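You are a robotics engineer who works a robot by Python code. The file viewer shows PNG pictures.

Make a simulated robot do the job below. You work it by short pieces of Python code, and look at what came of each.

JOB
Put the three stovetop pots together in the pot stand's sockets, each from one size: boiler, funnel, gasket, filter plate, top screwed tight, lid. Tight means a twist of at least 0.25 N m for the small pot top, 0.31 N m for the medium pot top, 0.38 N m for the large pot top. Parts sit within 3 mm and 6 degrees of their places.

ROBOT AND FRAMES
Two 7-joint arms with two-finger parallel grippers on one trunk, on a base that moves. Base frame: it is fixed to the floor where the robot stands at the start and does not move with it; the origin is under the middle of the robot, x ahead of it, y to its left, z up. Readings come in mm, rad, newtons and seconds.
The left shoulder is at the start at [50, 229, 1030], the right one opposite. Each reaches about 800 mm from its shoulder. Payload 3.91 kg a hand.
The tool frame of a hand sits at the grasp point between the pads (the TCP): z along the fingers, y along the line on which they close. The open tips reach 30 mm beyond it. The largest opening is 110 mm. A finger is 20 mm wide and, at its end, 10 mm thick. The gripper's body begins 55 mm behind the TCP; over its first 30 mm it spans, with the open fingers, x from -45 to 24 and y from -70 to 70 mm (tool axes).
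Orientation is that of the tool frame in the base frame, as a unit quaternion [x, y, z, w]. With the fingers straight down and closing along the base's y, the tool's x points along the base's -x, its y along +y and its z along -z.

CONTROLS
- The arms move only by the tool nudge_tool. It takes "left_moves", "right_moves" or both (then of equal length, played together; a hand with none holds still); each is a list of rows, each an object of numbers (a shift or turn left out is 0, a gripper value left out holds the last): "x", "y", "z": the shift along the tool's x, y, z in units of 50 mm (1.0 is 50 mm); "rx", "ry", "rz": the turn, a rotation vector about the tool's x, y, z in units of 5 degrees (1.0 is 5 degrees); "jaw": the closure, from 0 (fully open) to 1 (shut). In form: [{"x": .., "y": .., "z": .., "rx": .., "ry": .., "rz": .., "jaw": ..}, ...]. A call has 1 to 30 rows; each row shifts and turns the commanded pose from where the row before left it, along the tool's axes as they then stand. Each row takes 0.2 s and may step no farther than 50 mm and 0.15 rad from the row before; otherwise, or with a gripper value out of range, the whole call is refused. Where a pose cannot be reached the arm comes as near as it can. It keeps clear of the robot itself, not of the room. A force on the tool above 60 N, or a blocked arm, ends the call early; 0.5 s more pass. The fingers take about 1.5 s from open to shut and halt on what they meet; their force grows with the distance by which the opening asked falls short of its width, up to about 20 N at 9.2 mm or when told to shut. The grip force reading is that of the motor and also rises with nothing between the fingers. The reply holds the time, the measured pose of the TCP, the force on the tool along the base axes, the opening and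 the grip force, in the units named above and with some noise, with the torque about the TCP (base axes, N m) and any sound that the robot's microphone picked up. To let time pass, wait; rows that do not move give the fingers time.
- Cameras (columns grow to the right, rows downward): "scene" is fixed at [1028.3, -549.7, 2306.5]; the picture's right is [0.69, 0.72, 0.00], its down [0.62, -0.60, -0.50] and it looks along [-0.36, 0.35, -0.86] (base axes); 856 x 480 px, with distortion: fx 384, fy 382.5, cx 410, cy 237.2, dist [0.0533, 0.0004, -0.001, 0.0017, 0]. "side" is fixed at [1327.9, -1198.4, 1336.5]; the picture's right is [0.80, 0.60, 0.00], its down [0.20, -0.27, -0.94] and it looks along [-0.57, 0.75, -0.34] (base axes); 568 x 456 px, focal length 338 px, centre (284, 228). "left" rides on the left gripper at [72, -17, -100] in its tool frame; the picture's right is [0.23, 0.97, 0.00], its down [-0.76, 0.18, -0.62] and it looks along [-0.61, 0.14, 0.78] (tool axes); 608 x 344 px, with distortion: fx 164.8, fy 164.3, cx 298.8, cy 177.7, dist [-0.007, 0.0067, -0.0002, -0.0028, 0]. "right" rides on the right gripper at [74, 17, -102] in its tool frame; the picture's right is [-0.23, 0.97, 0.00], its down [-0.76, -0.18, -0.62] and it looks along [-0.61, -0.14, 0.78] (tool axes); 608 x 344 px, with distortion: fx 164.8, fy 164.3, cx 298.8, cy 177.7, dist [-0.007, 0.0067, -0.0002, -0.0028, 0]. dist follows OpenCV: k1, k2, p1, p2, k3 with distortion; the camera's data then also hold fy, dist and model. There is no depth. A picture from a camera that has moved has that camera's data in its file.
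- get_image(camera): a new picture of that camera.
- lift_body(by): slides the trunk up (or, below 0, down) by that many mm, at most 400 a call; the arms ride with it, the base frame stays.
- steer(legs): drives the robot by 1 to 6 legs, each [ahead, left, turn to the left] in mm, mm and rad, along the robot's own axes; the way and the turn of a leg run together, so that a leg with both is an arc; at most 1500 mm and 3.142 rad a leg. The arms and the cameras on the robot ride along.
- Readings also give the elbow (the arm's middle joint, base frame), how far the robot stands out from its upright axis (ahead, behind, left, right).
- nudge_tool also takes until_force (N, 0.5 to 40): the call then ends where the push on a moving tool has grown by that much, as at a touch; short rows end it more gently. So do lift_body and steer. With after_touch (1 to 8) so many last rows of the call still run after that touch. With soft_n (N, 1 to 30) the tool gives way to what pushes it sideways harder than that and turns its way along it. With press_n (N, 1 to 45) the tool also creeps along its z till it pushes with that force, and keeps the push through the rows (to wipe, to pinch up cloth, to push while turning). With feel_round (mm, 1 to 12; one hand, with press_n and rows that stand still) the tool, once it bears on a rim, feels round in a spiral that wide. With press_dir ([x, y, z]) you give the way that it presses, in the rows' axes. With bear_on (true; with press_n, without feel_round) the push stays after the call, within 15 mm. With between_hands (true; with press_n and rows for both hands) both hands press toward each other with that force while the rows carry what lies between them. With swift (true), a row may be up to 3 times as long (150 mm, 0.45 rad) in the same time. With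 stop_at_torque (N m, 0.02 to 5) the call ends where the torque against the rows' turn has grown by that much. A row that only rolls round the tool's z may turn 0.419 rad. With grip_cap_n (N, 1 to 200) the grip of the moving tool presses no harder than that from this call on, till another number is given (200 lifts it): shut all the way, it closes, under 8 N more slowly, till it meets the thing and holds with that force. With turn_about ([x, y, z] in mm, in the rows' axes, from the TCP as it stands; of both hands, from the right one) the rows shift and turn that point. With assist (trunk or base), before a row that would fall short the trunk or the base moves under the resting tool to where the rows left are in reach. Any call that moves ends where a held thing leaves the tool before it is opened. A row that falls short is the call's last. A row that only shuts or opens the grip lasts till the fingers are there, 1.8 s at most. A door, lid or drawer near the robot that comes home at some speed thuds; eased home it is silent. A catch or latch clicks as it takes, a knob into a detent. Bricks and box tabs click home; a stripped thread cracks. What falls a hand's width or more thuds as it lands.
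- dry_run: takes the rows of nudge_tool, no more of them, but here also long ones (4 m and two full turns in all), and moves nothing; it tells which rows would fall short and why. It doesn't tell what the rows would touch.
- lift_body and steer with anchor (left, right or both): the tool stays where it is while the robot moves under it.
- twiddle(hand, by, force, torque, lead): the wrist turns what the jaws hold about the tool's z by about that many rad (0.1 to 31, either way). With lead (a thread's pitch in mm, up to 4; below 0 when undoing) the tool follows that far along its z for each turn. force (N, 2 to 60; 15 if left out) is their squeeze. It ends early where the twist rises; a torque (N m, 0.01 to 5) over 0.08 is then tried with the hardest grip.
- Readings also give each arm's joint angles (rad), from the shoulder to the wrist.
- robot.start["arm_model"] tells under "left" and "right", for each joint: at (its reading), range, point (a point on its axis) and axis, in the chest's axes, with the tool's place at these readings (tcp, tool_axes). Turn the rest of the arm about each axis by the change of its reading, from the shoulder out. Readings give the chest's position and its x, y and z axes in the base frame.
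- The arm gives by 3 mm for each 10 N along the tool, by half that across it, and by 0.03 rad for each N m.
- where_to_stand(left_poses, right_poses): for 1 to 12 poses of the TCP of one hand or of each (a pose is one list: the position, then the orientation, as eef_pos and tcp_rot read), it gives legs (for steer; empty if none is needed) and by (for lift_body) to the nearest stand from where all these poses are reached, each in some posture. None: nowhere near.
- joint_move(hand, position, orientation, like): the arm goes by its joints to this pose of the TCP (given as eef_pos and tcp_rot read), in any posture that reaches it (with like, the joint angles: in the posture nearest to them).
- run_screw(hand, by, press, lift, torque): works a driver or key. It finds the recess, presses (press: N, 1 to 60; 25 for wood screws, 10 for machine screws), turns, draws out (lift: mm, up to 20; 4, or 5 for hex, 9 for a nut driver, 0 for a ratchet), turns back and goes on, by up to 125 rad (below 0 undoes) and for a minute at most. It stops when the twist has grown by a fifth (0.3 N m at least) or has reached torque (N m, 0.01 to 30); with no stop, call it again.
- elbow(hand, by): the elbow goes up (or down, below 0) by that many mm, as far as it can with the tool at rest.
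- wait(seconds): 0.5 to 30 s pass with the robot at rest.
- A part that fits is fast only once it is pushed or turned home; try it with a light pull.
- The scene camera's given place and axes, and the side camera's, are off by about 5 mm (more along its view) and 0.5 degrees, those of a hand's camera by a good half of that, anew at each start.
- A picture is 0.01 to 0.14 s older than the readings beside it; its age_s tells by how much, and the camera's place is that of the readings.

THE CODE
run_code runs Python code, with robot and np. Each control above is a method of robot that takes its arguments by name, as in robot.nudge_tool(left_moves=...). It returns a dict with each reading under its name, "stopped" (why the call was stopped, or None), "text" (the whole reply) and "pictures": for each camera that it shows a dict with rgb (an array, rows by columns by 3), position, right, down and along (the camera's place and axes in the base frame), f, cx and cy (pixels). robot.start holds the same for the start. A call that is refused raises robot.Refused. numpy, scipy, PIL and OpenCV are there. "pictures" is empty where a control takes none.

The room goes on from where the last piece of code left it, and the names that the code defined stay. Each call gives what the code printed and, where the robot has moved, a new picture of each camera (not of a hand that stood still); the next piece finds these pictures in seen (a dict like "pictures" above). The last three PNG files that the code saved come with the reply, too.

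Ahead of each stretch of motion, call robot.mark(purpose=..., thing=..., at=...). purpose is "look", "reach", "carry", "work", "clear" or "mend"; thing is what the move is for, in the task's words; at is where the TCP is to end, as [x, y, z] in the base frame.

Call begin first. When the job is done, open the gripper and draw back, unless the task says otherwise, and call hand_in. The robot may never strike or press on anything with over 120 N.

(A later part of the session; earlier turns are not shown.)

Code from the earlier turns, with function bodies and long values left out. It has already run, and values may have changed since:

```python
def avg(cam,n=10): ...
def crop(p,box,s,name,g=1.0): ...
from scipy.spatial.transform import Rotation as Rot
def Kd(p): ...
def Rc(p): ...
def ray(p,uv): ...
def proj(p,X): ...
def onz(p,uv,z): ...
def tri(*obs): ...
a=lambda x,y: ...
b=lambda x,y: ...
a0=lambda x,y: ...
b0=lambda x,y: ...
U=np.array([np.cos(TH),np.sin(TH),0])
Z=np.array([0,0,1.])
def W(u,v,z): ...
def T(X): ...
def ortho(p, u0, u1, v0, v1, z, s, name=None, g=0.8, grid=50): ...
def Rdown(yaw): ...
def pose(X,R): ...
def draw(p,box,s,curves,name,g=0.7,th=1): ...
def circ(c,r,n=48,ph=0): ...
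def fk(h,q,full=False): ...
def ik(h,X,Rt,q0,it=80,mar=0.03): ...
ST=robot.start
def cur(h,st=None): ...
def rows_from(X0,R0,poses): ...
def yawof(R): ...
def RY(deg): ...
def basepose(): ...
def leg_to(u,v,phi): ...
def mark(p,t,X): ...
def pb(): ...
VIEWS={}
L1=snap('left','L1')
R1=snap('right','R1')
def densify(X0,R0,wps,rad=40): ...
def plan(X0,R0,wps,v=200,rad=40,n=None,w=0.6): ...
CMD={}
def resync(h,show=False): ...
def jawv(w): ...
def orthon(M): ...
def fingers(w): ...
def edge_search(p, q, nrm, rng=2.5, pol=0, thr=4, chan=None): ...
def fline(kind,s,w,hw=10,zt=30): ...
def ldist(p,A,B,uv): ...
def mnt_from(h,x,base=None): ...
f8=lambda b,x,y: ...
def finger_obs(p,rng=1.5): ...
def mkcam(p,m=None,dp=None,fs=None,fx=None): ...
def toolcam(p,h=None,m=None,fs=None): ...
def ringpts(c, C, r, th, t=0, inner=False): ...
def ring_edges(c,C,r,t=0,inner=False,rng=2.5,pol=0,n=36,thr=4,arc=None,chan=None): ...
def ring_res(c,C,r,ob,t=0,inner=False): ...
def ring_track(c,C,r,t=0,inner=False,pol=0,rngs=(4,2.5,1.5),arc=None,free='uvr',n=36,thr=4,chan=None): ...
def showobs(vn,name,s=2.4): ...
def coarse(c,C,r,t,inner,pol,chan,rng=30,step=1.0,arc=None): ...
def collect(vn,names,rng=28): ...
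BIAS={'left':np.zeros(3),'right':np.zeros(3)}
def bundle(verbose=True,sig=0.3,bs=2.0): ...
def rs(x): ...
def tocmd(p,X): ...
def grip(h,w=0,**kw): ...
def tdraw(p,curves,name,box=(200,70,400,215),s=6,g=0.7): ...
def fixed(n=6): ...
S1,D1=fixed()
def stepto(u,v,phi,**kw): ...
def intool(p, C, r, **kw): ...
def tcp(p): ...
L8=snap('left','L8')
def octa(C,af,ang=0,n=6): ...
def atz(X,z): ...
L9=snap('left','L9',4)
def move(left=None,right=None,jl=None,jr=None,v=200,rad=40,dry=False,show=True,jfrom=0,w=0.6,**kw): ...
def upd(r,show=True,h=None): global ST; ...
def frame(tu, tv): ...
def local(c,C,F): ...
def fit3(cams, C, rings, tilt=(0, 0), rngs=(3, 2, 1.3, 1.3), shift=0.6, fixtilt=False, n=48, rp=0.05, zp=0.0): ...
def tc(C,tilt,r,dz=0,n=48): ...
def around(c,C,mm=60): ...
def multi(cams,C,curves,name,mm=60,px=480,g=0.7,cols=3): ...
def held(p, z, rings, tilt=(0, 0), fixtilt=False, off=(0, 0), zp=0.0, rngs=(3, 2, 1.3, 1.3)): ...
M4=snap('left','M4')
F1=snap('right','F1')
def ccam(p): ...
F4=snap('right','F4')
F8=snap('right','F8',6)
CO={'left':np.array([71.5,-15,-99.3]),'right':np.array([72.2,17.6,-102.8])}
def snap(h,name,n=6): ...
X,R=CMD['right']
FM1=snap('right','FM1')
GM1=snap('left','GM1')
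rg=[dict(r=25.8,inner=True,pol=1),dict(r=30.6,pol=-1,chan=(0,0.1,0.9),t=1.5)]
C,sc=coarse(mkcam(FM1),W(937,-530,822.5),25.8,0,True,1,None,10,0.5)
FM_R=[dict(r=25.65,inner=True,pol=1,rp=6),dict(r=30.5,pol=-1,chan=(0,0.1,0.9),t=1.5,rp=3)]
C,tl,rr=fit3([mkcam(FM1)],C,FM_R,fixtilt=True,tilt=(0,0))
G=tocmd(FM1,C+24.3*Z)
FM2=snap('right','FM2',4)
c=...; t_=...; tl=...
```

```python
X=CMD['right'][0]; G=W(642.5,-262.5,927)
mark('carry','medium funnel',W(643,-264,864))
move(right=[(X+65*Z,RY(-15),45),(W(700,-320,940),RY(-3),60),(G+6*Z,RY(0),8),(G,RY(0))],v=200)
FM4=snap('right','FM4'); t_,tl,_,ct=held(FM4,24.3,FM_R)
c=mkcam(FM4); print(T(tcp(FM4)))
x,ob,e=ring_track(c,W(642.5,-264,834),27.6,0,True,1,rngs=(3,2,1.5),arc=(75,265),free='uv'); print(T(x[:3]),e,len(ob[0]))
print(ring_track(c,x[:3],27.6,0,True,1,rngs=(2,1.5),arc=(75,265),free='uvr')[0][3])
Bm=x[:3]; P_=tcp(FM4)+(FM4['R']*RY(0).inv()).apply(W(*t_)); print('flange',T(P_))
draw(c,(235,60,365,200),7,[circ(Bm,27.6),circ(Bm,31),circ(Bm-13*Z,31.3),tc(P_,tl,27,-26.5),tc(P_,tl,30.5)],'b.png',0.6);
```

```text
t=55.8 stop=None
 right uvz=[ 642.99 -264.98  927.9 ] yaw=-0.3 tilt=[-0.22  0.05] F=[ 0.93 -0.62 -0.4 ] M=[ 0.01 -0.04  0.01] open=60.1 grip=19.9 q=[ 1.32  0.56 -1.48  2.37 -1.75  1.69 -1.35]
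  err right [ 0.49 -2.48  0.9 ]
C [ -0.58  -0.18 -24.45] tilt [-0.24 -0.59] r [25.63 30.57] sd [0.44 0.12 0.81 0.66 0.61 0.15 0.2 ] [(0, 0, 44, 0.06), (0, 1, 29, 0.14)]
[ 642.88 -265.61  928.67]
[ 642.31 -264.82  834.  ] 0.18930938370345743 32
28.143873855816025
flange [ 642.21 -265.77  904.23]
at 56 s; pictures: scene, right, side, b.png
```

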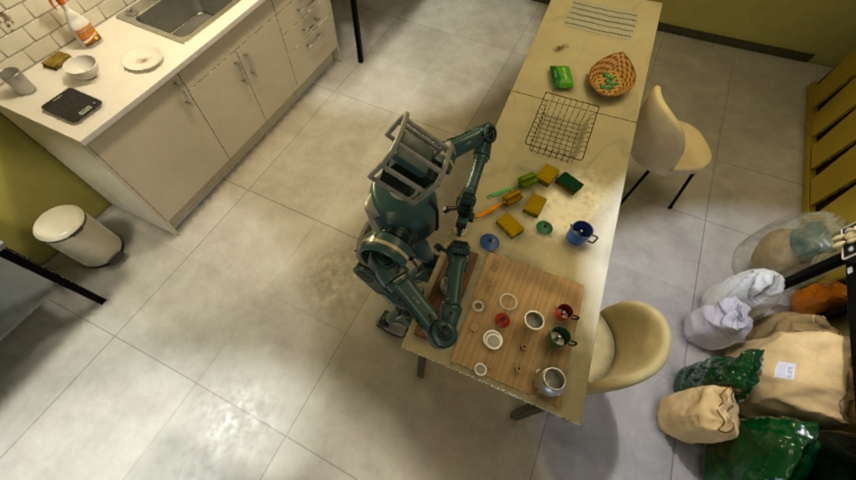

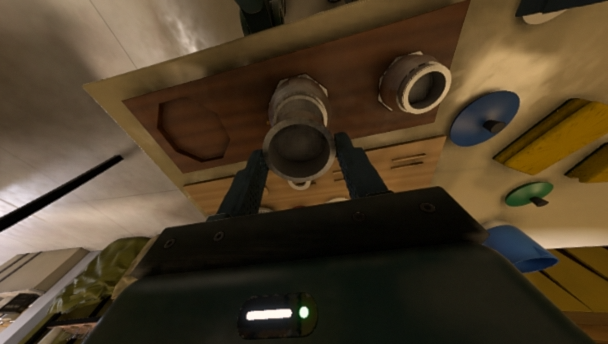

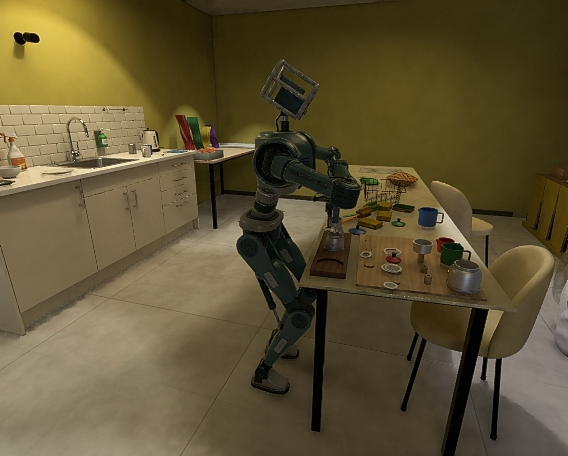

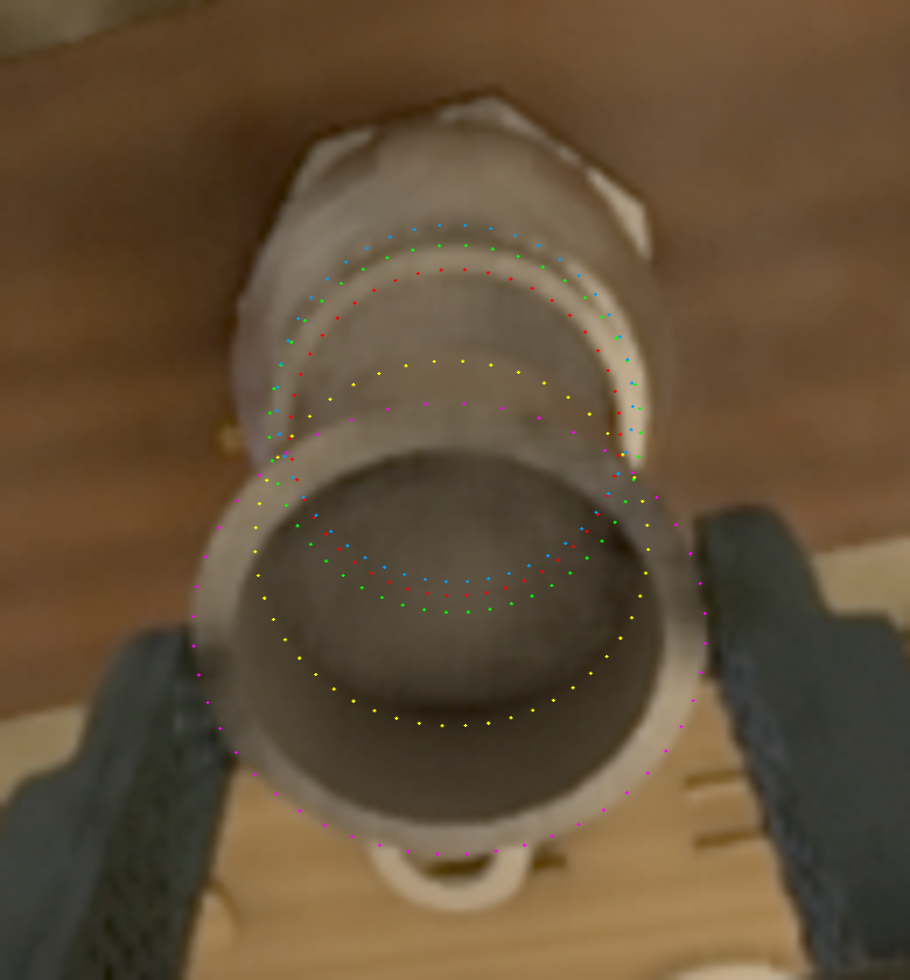

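```python
def objpose(p,B,h,t_,tu,yaw=0,tv=0):
    F=frame(tu,tv)*Rot.from_euler('z',yaw,degrees=True); return tocmd(p,B+F.apply(h*Z-W(*t_))),F*RY(0)
def dip(p,Bc,h,t_,yaw=0,hand='right'):
    D=Rot.from_euler('z',yaw,degrees=True).apply(U)
    def wp(du,dz,th,rad):
        Fy=Rot.from_euler('z',yaw,degrees=True); F=Fy*frame(th,0)
        return (tocmd(p,Bc+du*D+dz*Z+F.apply(h*Z-W(*t_))),F*RY(0),rad)
    move(**{hand:[wp(-1.6,22,4,6),wp(-1.6,7,6.5,1)]},v=60,w=0.3)
    return move(**{hand:[wp(-1.6,1.2,6.5,0.8),wp(0.8,0,6.5,0.8),wp(0.6,-4.5,2,2),wp(0.2,-10,0,2),wp(0.2,-h-1,0,1)]},v=14,w=0.15,until_force=5)
dip(FM4,Bm+0.3*U,26.5,t_)
FM5=snap('right','FM5',4); t2,tl,_,ct=held(FM5,24.3,FM_R)
multi([ct],W(0,0,-30),[tc(W(*t2),tl,25.65)],'a.png',52,800)
```

```text
t=57.4 stop=None
 right uvz=[ 647.82 -263.17  889.6 ] yaw=-0.3 tilt=[-6.6  -0.24] F=[ 0.46 -0.2  -1.1 ] M=[ 0.01 -0.01  0.01] open=60.1 grip=19.7 q=[ 1.24  0.56 -1.52  2.25 -1.75  1.63 -1.46]
  err right [ 0.84 -1.63 -0.28]
t=60.6 stop=stopped in row 14 (right hand): the force on the tool changed by as much as was asked; the commanded pose now lies on the row's line, as far along as the tool got
 right uvz=[ 645.24 -262.58  865.9 ] yaw=-0.3 tilt=[-0.14 -0.09] F=[-0.02  0.45  0.8 ] M=[0.   0.   0.01] open=60.1 grip=19.7 q=[ 1.2   0.56 -1.6   2.31 -1.95  1.61 -1.39]
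  cmd [ 643.02 -261.54  865.91]
C [ -0.53  -0.18 -24.63] tilt [-0.55 -0.72] r [25.63 30.59] sd [0.45 0.14 0.82 0.58 0.56 0.15 0.19] [(0, 0, 43, 0.05), (0, 1, 38, 0.11)]
at 61 s; pictures: scene, right, side, a.png
```

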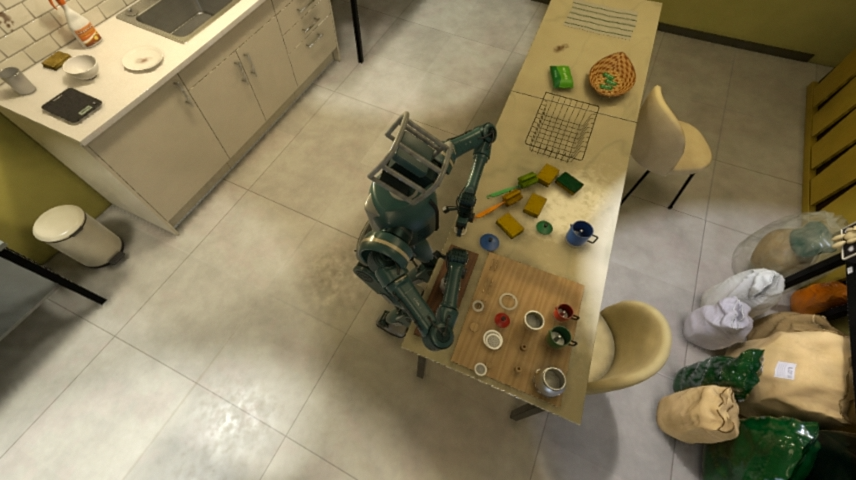

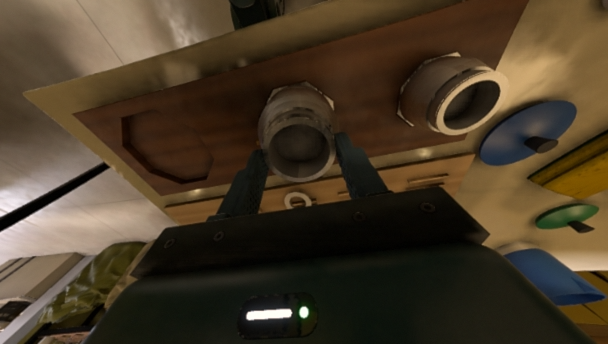

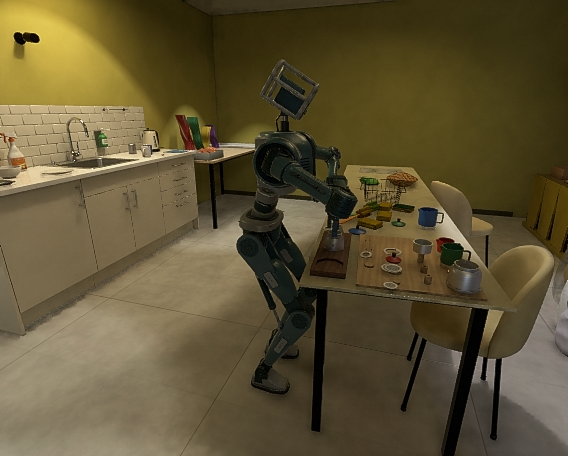

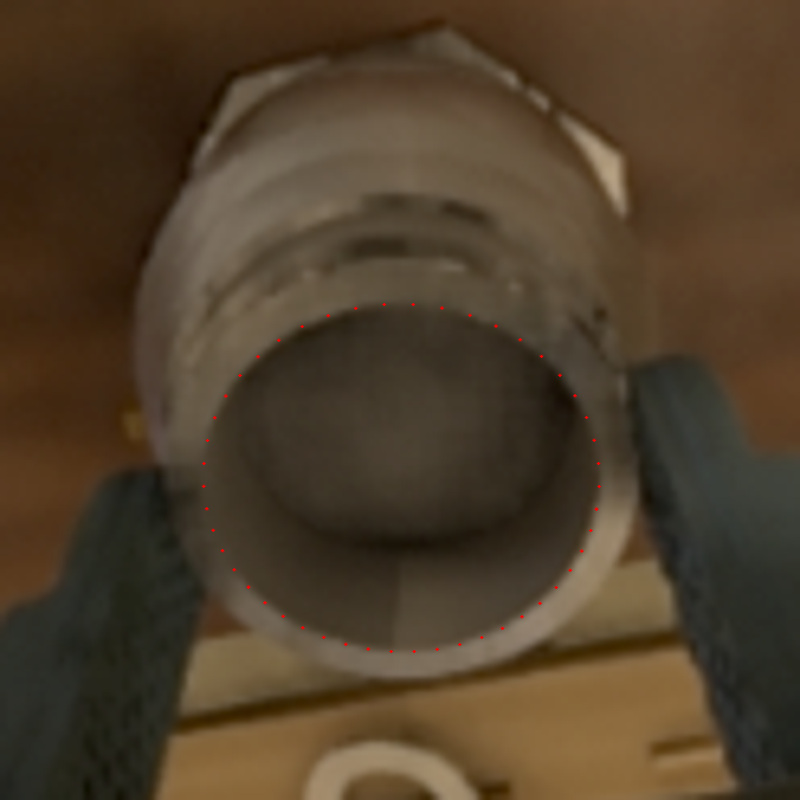

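```python
mark('clear','medium funnel',CMD['right'][0]+25*Z)
grip('right',72)
FM6=snap('right','FM6',6)
CFM,tl,rr=fit3([mkcam(FM6)],W(643,-264,836.5),FM_R)
CFM,tl,rr=fit3([mkcam(FM6)],W(643,-264,836.5),FM_R,fixtilt=True)
CFS,_,_=fit3([mkcam(FM6),mkcam(FM4),mkcam(F8),mkcam(GM1)],W(643,-121.5,824.5),[dict(r=18.6,inner=True,pol=1,views=[0,1,2])],fixtilt=True)
BLU=(0,0.3,0.7)
gs=[dict(r=23.4,pol=-1,chan=BLU,t=3),dict(r=15,inner=True,pol=1,chan=BLU)]
cams=[mkcam(p) for p in (F1,R1,L1,FM4,M4)]
CGS,tgs,rr=fit3(cams[:3],W(779,-297.5,769),gs[:1],tilt=(0,0))
multi(cams+[mkcam(D1)],CGS,[tc(CGS,tgs,rr[0]),tc(CGS,tgs,15)],'a.png',45,500)
gm=[dict(r=30,pol=-1,chan=BLU,t=3),dict(r=21,inner=True,pol=1,chan=BLU)]
cams=[mkcam(p) for p in (GM1,L8,L9,F4)]
CGM,tgm,rr=fit3(cams[:3],W(590,34.5,755.5),gm,fixtilt=True)
multi(cams,CGM,[tc(CGM,tgm,rr[0]),tc(CGM,tgm,rr[1]),tc(CGM,tgm,rr[0],-3),tc(CGM,tgm,rr[1],-3)],'b.png',42,640,cols=2)
```

```text
t=61.1 stop=None
 right uvz=[ 645.2  -262.68  865.8 ] yaw=-0.3 tilt=[-0.14 -0.09] F=[ 0.53  0.21 -0.4 ] M=[ 0.03 -0.01  0.02] open=72.6 grip=0.0 q=[ 1.2   0.56 -1.6   2.31 -1.95  1.61 -1.39]
C [ 642.44 -264.08  837.29] tilt [ 0.23 -0.26] r [25.64 30.55] sd [0.45 0.12 0.87 0.67 0.62 0.15 0.19] [(0, 0, 46, 0.14), (0, 1, 42, 0.24)]
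C [ 642.51 -264.09  837.1 ] tilt [ 0. -0.] r [25.64 30.55] sd [0.41 0.11 0.77 0.01 0.01 0.15 0.19] [(0, 0, 46, 0.12), (0, 1, 42, 0.28)]
C [ 642.92 -121.91  824.62] tilt [-0.  0.] r [18.61] sd [0.09 0.58 0.57 0.01 0.01 0.08] [(0, 0, 48, 0.08), (1, 0, 48, 0.05), (2, 0, 48, 0.06)]
C [ 778.05 -297.72  769.24] tilt [-6.3  -8.52] r [23.37] sd [0.17 0.42 0.47 1.39 0.74 0.13] [(0, 0, 26, 0.14), (1, 0, 48, 0.1), (2, 0, 48, 0.14)]
C [589.37  35.53 752.29] tilt [0. 0.] r [30.57 21.92] sd [0.23 0.22 0.59 0.01 0.01 0.12 0.09] [(0, 0, 46, 0.15), (0, 1, 44, 0.22), (1, 0, 44, 0.19), (1, 1, 48, 0.09), (2, 0, 41, 0.24), (2, 1, 48, 0.13)]
at 61 s; pictures: scene, right, side, a.png, b.png
```

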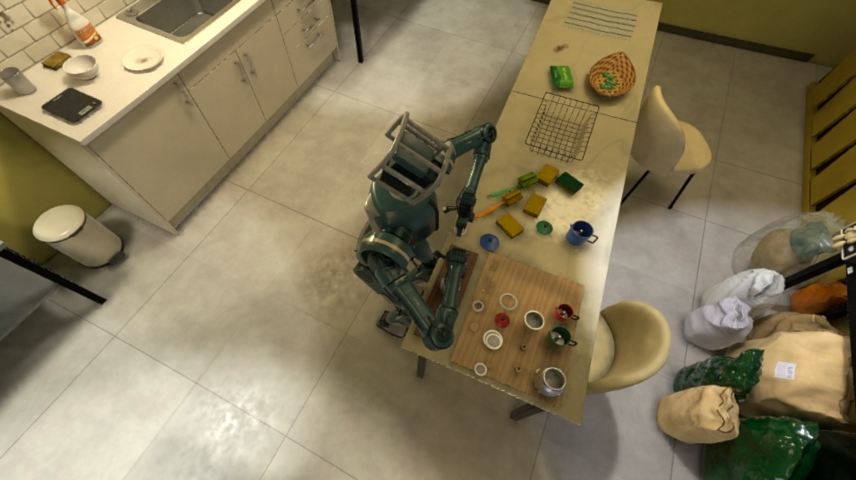

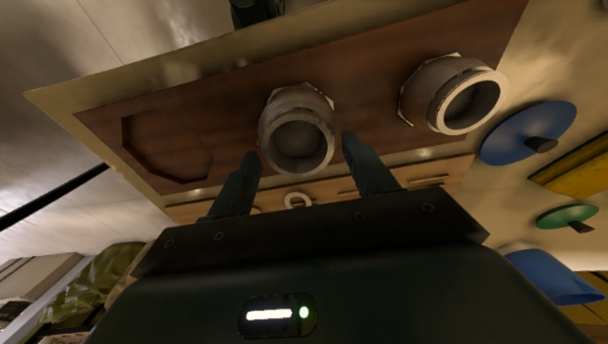

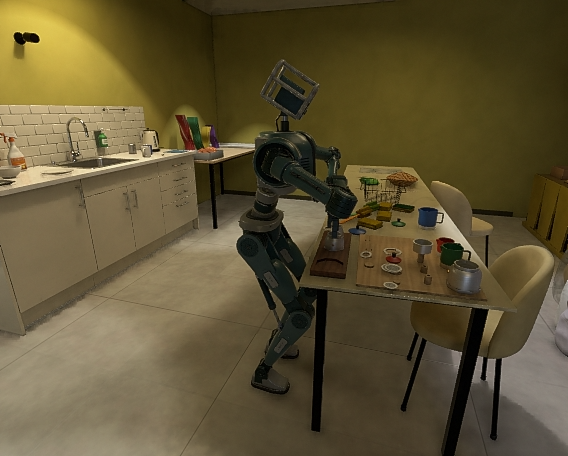

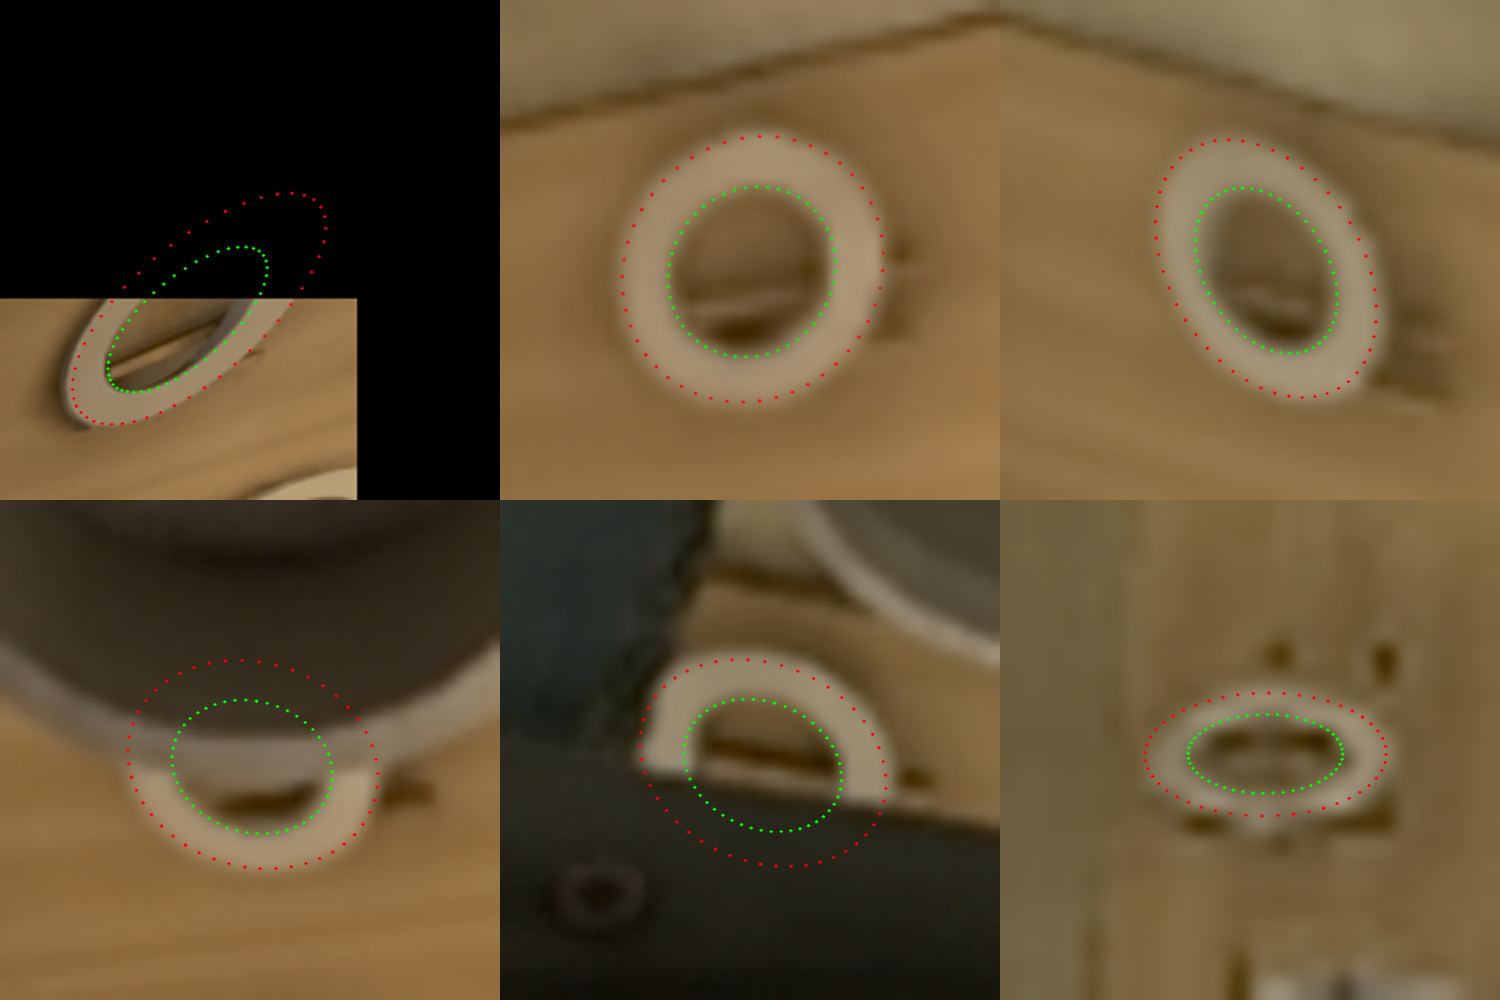

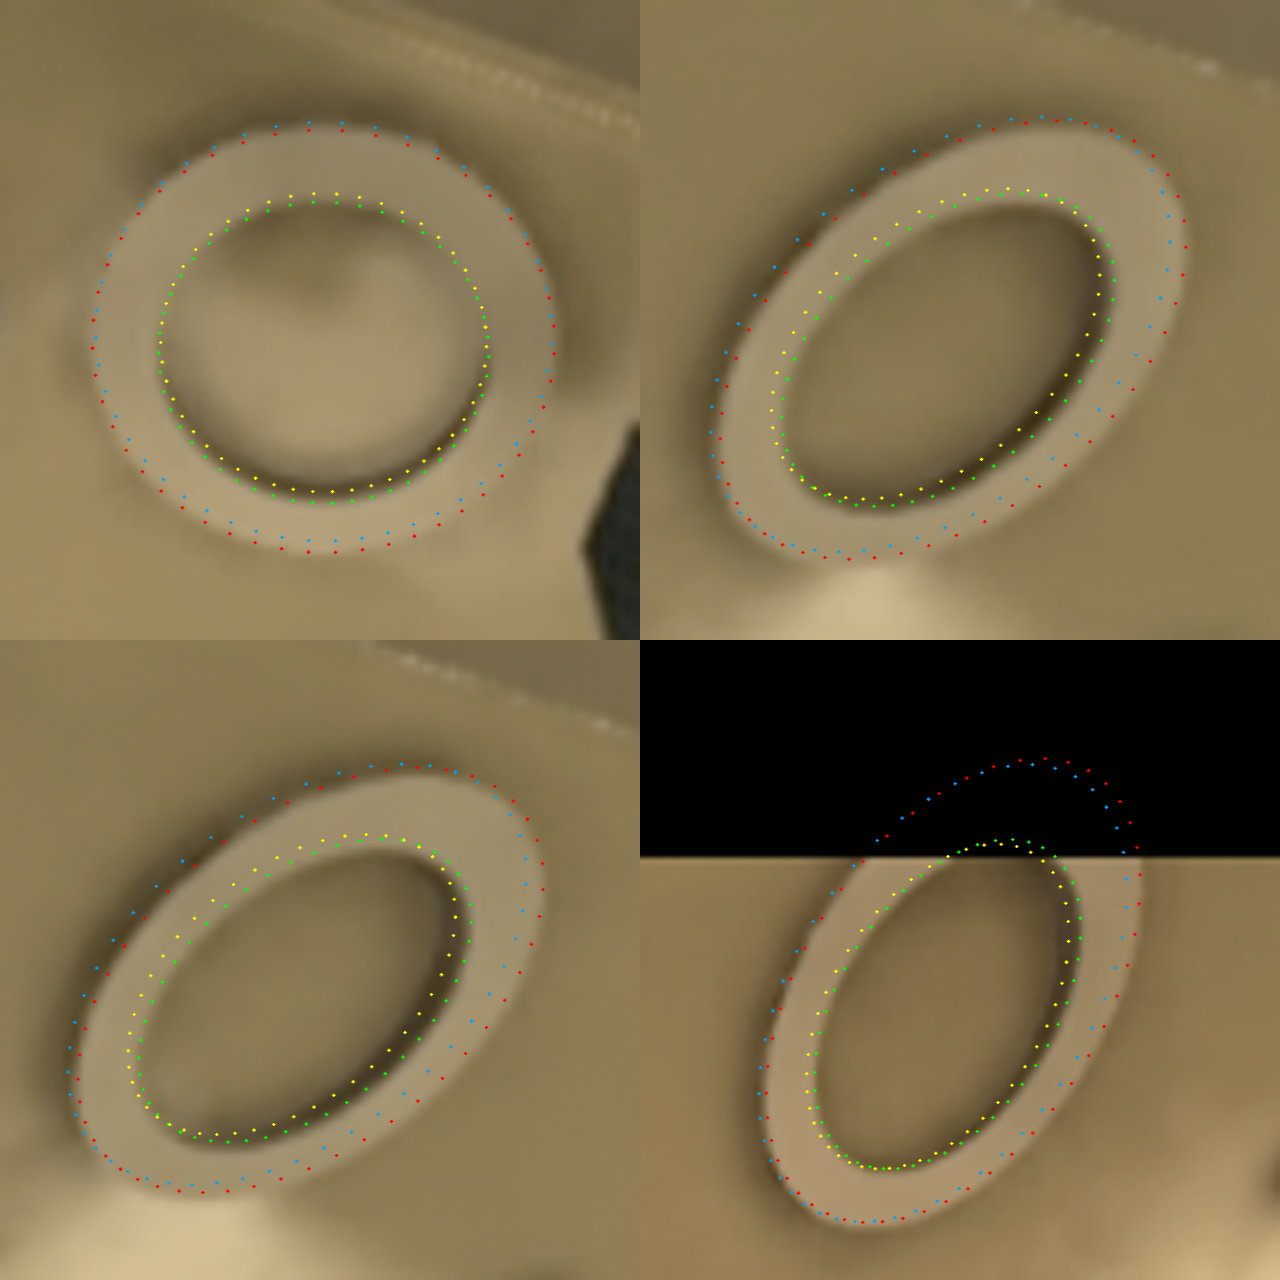

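```python
gm=[dict(r=30.4,pol=-1,chan=BLU),dict(r=21.9,inner=True,pol=1,chan=BLU)]
CGM,tgm,rr=fit3([mkcam(p) for p in (GM1,L8,L9)],W(590,34.5,754),gm,fixtilt=True)
GM_R=[dict(r=rr[0],pol=-1,chan=BLU,rp=5),dict(r=rr[1],inner=True,pol=1,chan=BLU,rp=5)]
GL=tocmd(GM1,CGM+26*Z)
X,R=CMD['right']; G=W(778,-296,822)
mark('reach','small gasket',G)
move(right=[(X+34*Z,R,20),(W(770,-294,885),RY(0),40),(G,RY(0))],jr=64,jfrom=2,left=[(GL+5*Z,RY(5))],jl=69,v=160)
GS1=snap('right','GS1')
mark('reach','medium gasket',GL)
move(left=[(GL-4*Z,RY(5))],v=12,until_force=2.5)
GM2=snap('left','GM2',4); t_,_,_,c=held(GM2,26,GM_R,fixtilt=True)
multi([c],W(0,0,-26),[circ(W(*t_),rr[0]),circ(W(*t_),rr[1])],'b.png',50,600)
gs=[dict(r=23.4,pol=-1,chan=BLU),dict(r=14.9,inner=True,pol=1,chan=BLU)]
cams=[mkcam(p) for p in (GS1,R1,L1)]
CGS,tgs,rr=fit3(cams,CGS,gs,tilt=(-8,-5))
multi(cams[:1],CGS,[tc(CGS,tgs,rr[0]),tc(CGS,tgs,rr[1])],'a.png',50,900)
```

```text
C [589.3   35.55 752.03] tilt [-0.  0.] r [30.84 21.94] sd [0.22 0.21 0.57 0.01 0.01 0.11 0.08] [(0, 0, 46, 0.06), (0, 1, 44, 0.09), (1, 0, 44, 0.07), (1, 1, 48, 0.08), (2, 0, 41, 0.1), (2, 1, 48, 0.09)]
t=63.3 stop=None
 left uvz=[591.54  35.88 784.5 ] yaw=5.0 tilt=[-0.04 -0.23] F=[-0.27  0.12  0.  ] M=[-0.01 -0.03  0.02] open=68.7 grip=0.0 q=[ 1.18  1.12 -2.02  2.46 -2.33  1.24 -1.54]
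 right uvz=[ 780.39 -298.93  821.5 ] yaw=-0.2 tilt=[-0.11  0.02] F=[ 0.07  0.41 -0.6 ] M=[0.03 0.01 0.  ] open=64.4 grip=0.0 q=[ 1.2   0.61 -1.57  1.84 -1.92  1.45 -1.88]
  err left [ 1.49 -1.34  1.28]
  err right [ 2.39 -2.93 -0.5 ]
t=64.8 stop=stopped in row 5 (left hand): the force on the tool changed by as much as was asked; the commanded pose now lies on the row's line, as far along as the tool got
 left uvz=[589.24  36.12 780.4 ] yaw=5.0 tilt=[-0.02 -0.11] F=[-0.38  0.38 -0.1 ] M=[ 0.01  0.01 -0.03] open=68.7 grip=0.1 q=[ 1.17  1.11 -2.02  2.44 -2.35  1.23 -1.54]
  cmd [590.05  37.22 780.4 ]
C [ -0.17  -0.06 -27.19] tilt [-0. -0.] r [30.84 21.94] sd [0.36 0.26 0.77 0.01 0.01 0.17 0.13] [(0, 0, 48, 0.09), (0, 1, 42, 0.09)]
C [ 777.99 -297.61  769.12] tilt [-8.34 -9.47] r [23.7  14.57] sd [0.41 0.11 0.91 0.9  0.81 0.15 0.11] [(0, 0, 48, 0.08), (0, 1, 48, 0.11), (1, 0, 48, 0.06), (1, 1, 48, 0.1), (2, 0, 48, 0.09), (2, 1, 48, 0.17)]
at 65 s; pictures: scene, right, left, side, b.png, a.png
```

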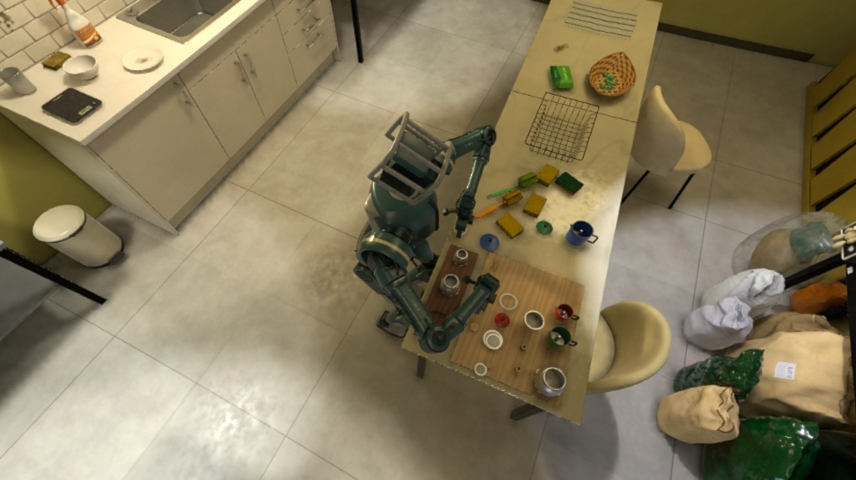

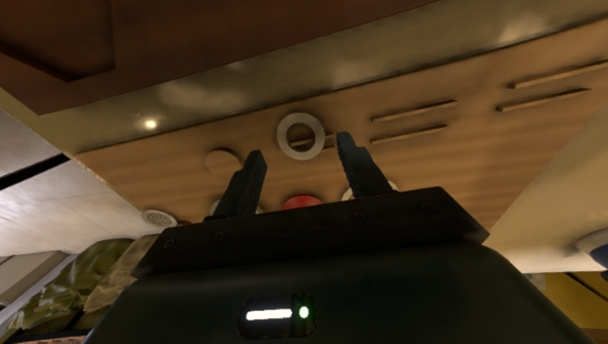

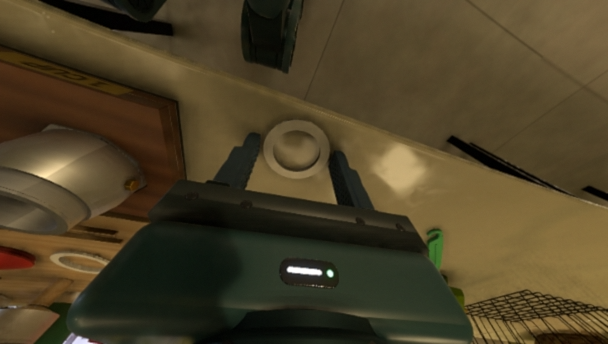

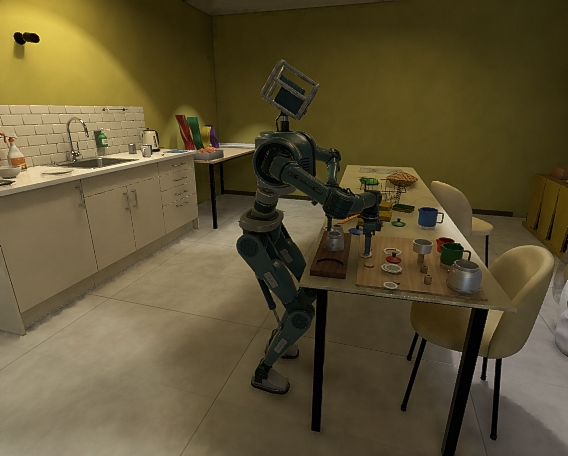

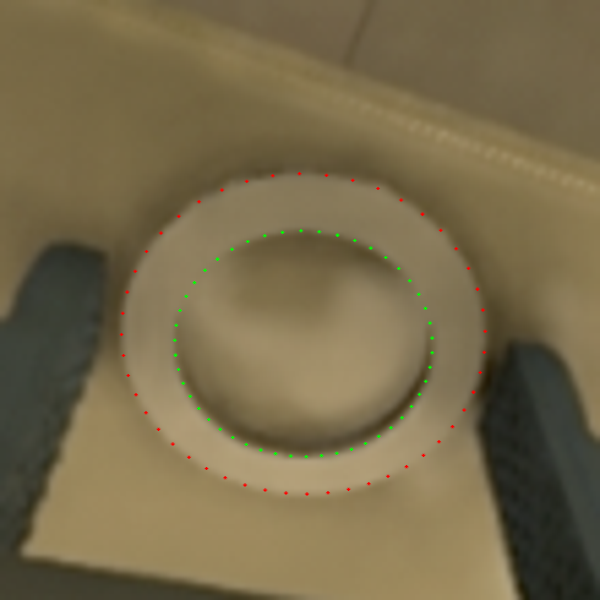

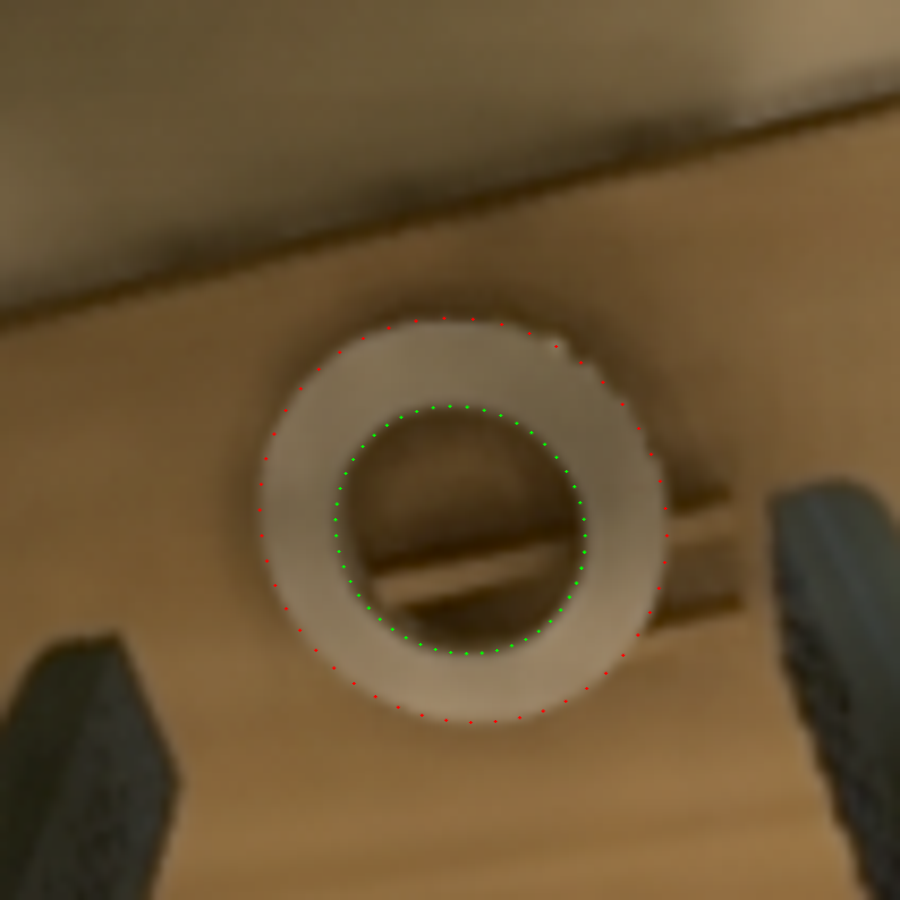

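```python
grip('left',0)
GM3=snap('left','GM3',4); tGM,tl,_,c=held(GM3,27,GM_R)
GS_R=[dict(r=23.7,pol=-1,chan=BLU,rp=5),dict(r=14.65,inner=True,pol=1,chan=BLU,rp=5)]
F=frame(*tgs); A_=F.apply(Z); Rg=F*RY(48)
G=tocmd(GS1,CGS+26*A_)
XL=CMD['left'][0]
mark('reach','small gasket',G)
move(right=[(G+20*A_,Rg,6),(G+8*A_,Rg)],jr=56,left=[(XL+20*Z,RY(5),12),(W(640,75,835),RY(0),30),(W(655,85,885),RY(-5))],v=100)
GS2=snap('right','GS2',4); t_,tl,_,c=held(GS2,34,GS_R)
multi([c],W(0,0,-30),[tc(W(*t_),tl,23.7),tc(W(*t_),tl,14.65)],'a.png',50,800)
GM4=snap('left','GM4',4); tGM,tlm,_,c=held(GM4,27,GM_R)
```

```text
t=65.8 stop=None
 left uvz=[589.19  36.25 780.4 ] yaw=5.0 tilt=[0. 0.] F=[ 0.53  0.21 -0.2 ] M=[ 0.01  0.01 -0.04] open=60.4 grip=19.9 q=[ 1.17  1.11 -2.02  2.44 -2.35  1.24 -1.54]
C [ -0.12   0.09 -26.99] tilt [-0.01 -0.54] r [30.84 21.93] sd [0.4  0.29 0.86 0.6  0.63 0.17 0.13] [(0, 0, 46, 0.08), (0, 1, 39, 0.07)]
t=68.3 stop=None
 left uvz=[655.58  84.29 885.  ] yaw=-5.0 tilt=[-0.17 -0.19] F=[ 0.09 -0.04  0.  ] M=[0.   0.   0.02] open=60.4 grip=19.9 q=[ 1.49  1.34 -1.81  2.43 -1.83  1.38 -2.1 ]
 right uvz=[ 773.03 -302.81  799.8 ] yaw=48.0 tilt=[8.35 9.38] F=[ 0.98  0.01 -0.4 ] M=[ 0.01 -0.05 -0.03] open=56.5 grip=0.0 q=[ 1.19  0.74 -1.68  1.97 -2.08  1.16 -2.65]
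  err left [ 0.58 -0.71  0.  ]
  err right [ 1.43 -2.08 -1.9 ]
C [  0.77  -0.56 -33.01] tilt [-0.56 -0.73] r [23.66 14.72] sd [0.58 0.13 1.07 0.74 0.73 0.17 0.12] [(0, 0, 48, 0.07), (0, 1, 48, 0.07)]
C [ -0.95   0.26 -26.82] tilt [-2.85 -0.18] r [30.82 21.97] sd [0.45 0.31 0.96 0.87 0.94 0.18 0.15] [(0, 0, 40, 0.12), (0, 1, 15, 0.1)]
at 68 s; pictures: scene, right, left, side, a.png
```

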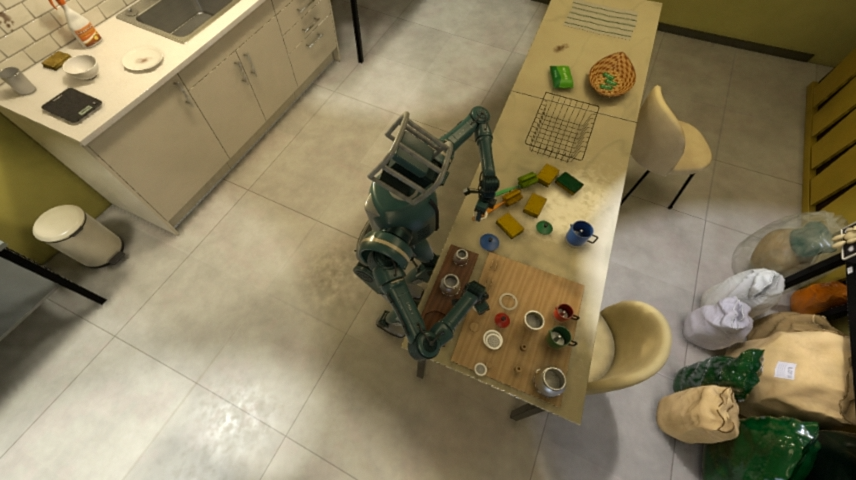

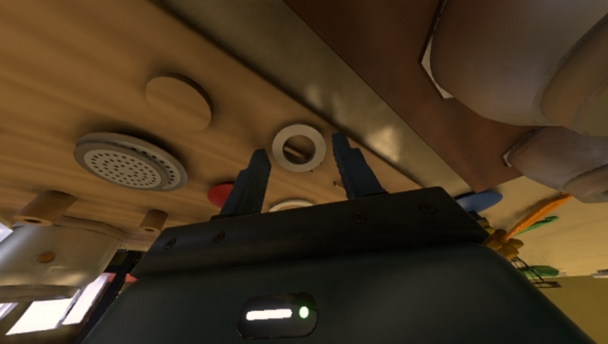

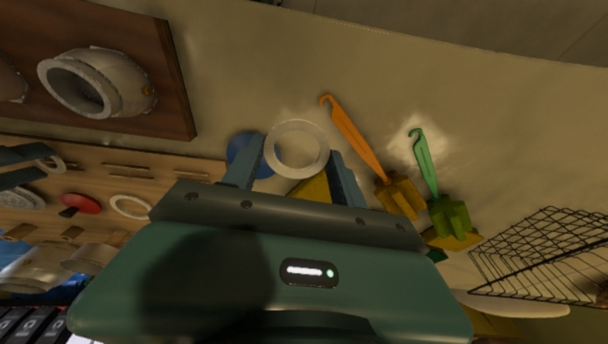

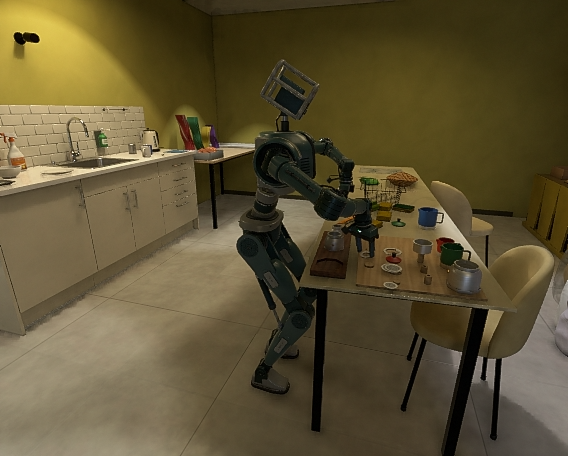

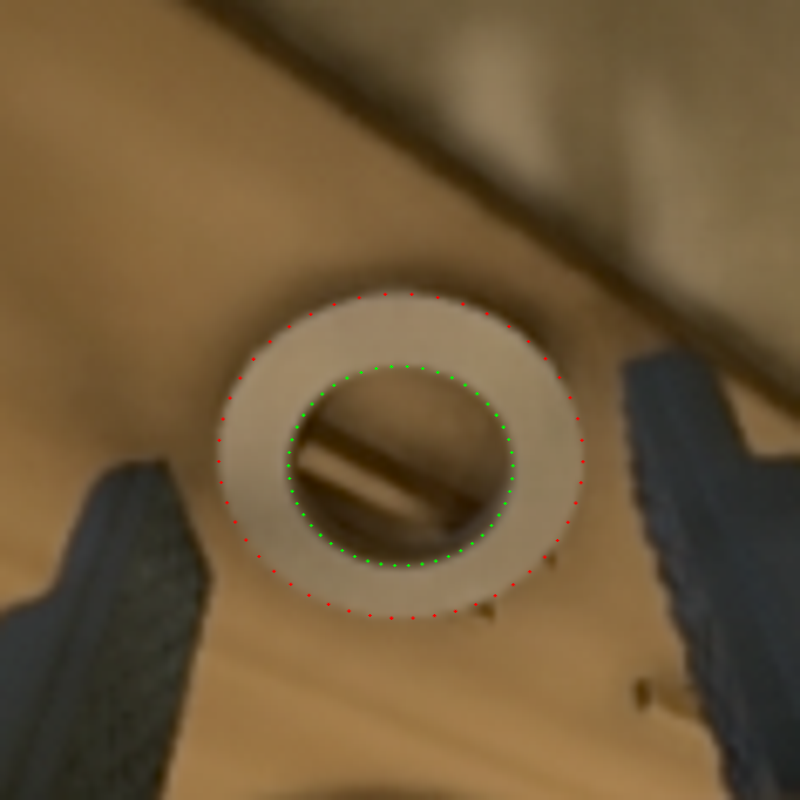

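```python
def tool_shift(h,d):
    X,R=CMD[h]; return X+(R*RY(0).inv()).apply(W(*d))
G=tool_shift('right',t_+np.array([0,0,25.8]))
move(right=[(G,CMD['right'][1])],v=12,until_force=2.5)
GS3=snap('right','GS3',3); t_,tl,_,c=held(GS3,26,GS_R)
if t_[2]>-27.6 and np.hypot(*t_[:2])<2:
    grip('right',0); GS4=snap('right','GS4',4); t_,tl,_,c=held(GS4,26,GS_R)
multi([c],W(0,0,-26),[tc(W(*t_),tl,23.7),tc(W(*t_),tl,14.65)],'a.png',50,700)
```

```text
t=69.7 stop=None
 right uvz=[ 776.55 -301.73  793.3 ] yaw=47.9 tilt=[8.35 9.37] F=[-0.36  0.92  0.2 ] M=[-0.01  0.03 -0.01] open=56.5 grip=0.1 q=[ 1.18  0.73 -1.68  1.95 -2.09  1.14 -2.66]
  err right [ 3.   -2.36 -1.53]
C [  0.24   1.8  -25.91] tilt [-0.46 -1.11] r [23.65 14.73] sd [0.57 0.14 1.01 0.69 0.68 0.17 0.12] [(0, 0, 48, 0.07), (0, 1, 48, 0.04)]
t=70.8 stop=None
 right uvz=[ 775.05 -302.16  792.2 ] yaw=47.8 tilt=[8.25 9.34] F=[-1.9  -1.35  0.  ] M=[-0.02 -0.04  0.06] open=45.9 grip=19.9 q=[ 1.18  0.73 -1.68  1.95 -2.09  1.15 -2.66]
C [  0.63  -0.07 -25.56] tilt [-0.69 -0.49] r [23.65 14.73] sd [0.57 0.13 1.01 0.7  0.7  0.17 0.12] [(0, 0, 47, 0.07), (0, 1, 48, 0.04)]
at 71 s; pictures: scene, right, side, a.png
```

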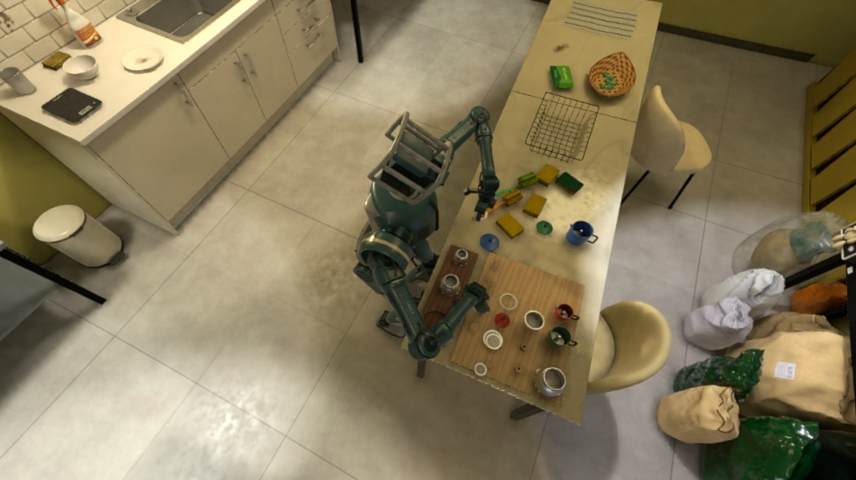

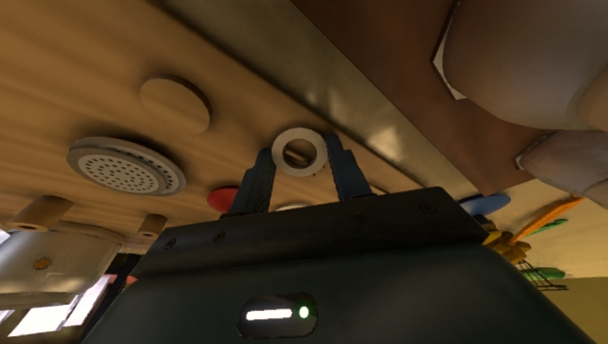

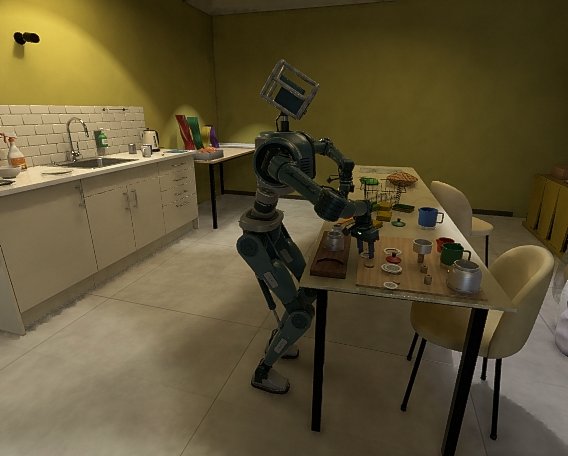

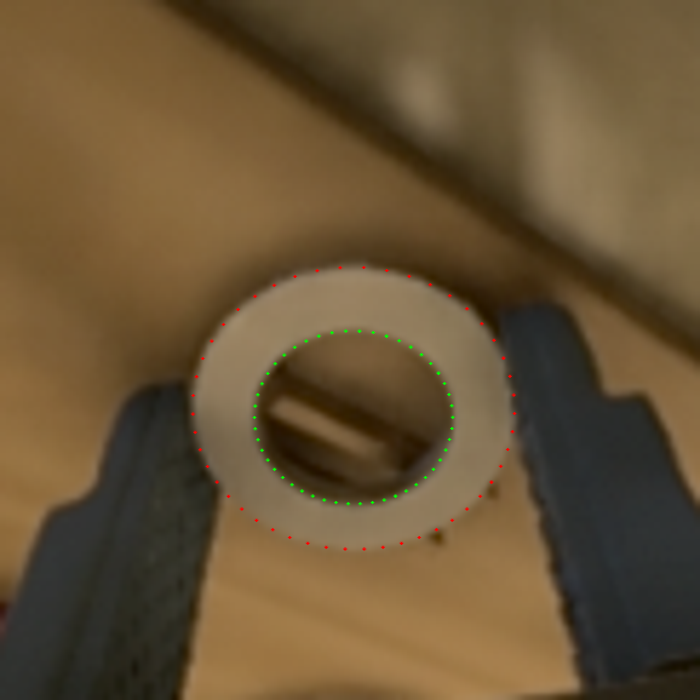

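```python
X,R=CMD['right']; G=W(641.5,-119.8,870)
mark('carry','small gasket',W(643,-122,855))
move(right=[(X+45*Z,R,30),(W(720,-190,885),RY(15),60),(G+8*Z,RY(0),8),(G,RY(0))],v=180)
GS5=snap('right','GS5'); t_,tl,_,ct=held(GS5,26,GS_R)
def inworld(p,t_): return tcp(p)+(p['R']*RY(0).inv()).apply(W(*t_))
c=mkcam(GS5); P_=inworld(GS5,t_); print('gasket',T(P_))
draw(c,(250,80,350,190),9,[circ(CFS,18.6),circ(CFS,23.5),circ(CFS-14.5*Z,24.3),tc(P_,tl,23.7)],'b.png',0.6);
LV=snap('left','LV1',4); multi([mkcam(LV)],CFS,[circ(CFS,18.6),circ(CFS,23.5),tc(P_,tl,23.7)],'a.png',45,800)
```

```text
t=73.6 stop=None
 right uvz=[ 645.41 -122.32  870.2 ] yaw=-0.2 tilt=[-0.29  0.3 ] F=[-0.03  0.67 -0.5 ] M=[ 0.    0.01 -0.01] open=45.9 grip=19.3 q=[ 1.21  0.07 -1.59  1.94 -1.92  1.65 -1.28]
  err right [ 3.91 -2.52  0.2 ]
C [  0.82  -0.22 -25.76] tilt [-1.41 -0.82] r [23.65 14.73] sd [0.61 0.14 1.07 0.9  0.82 0.18 0.13] [(0, 0, 43, 0.16), (0, 1, 41, 0.1)]
gasket [ 645.47 -122.88  845.59]
at 74 s; pictures: scene, right, side, b.png, a.png
```

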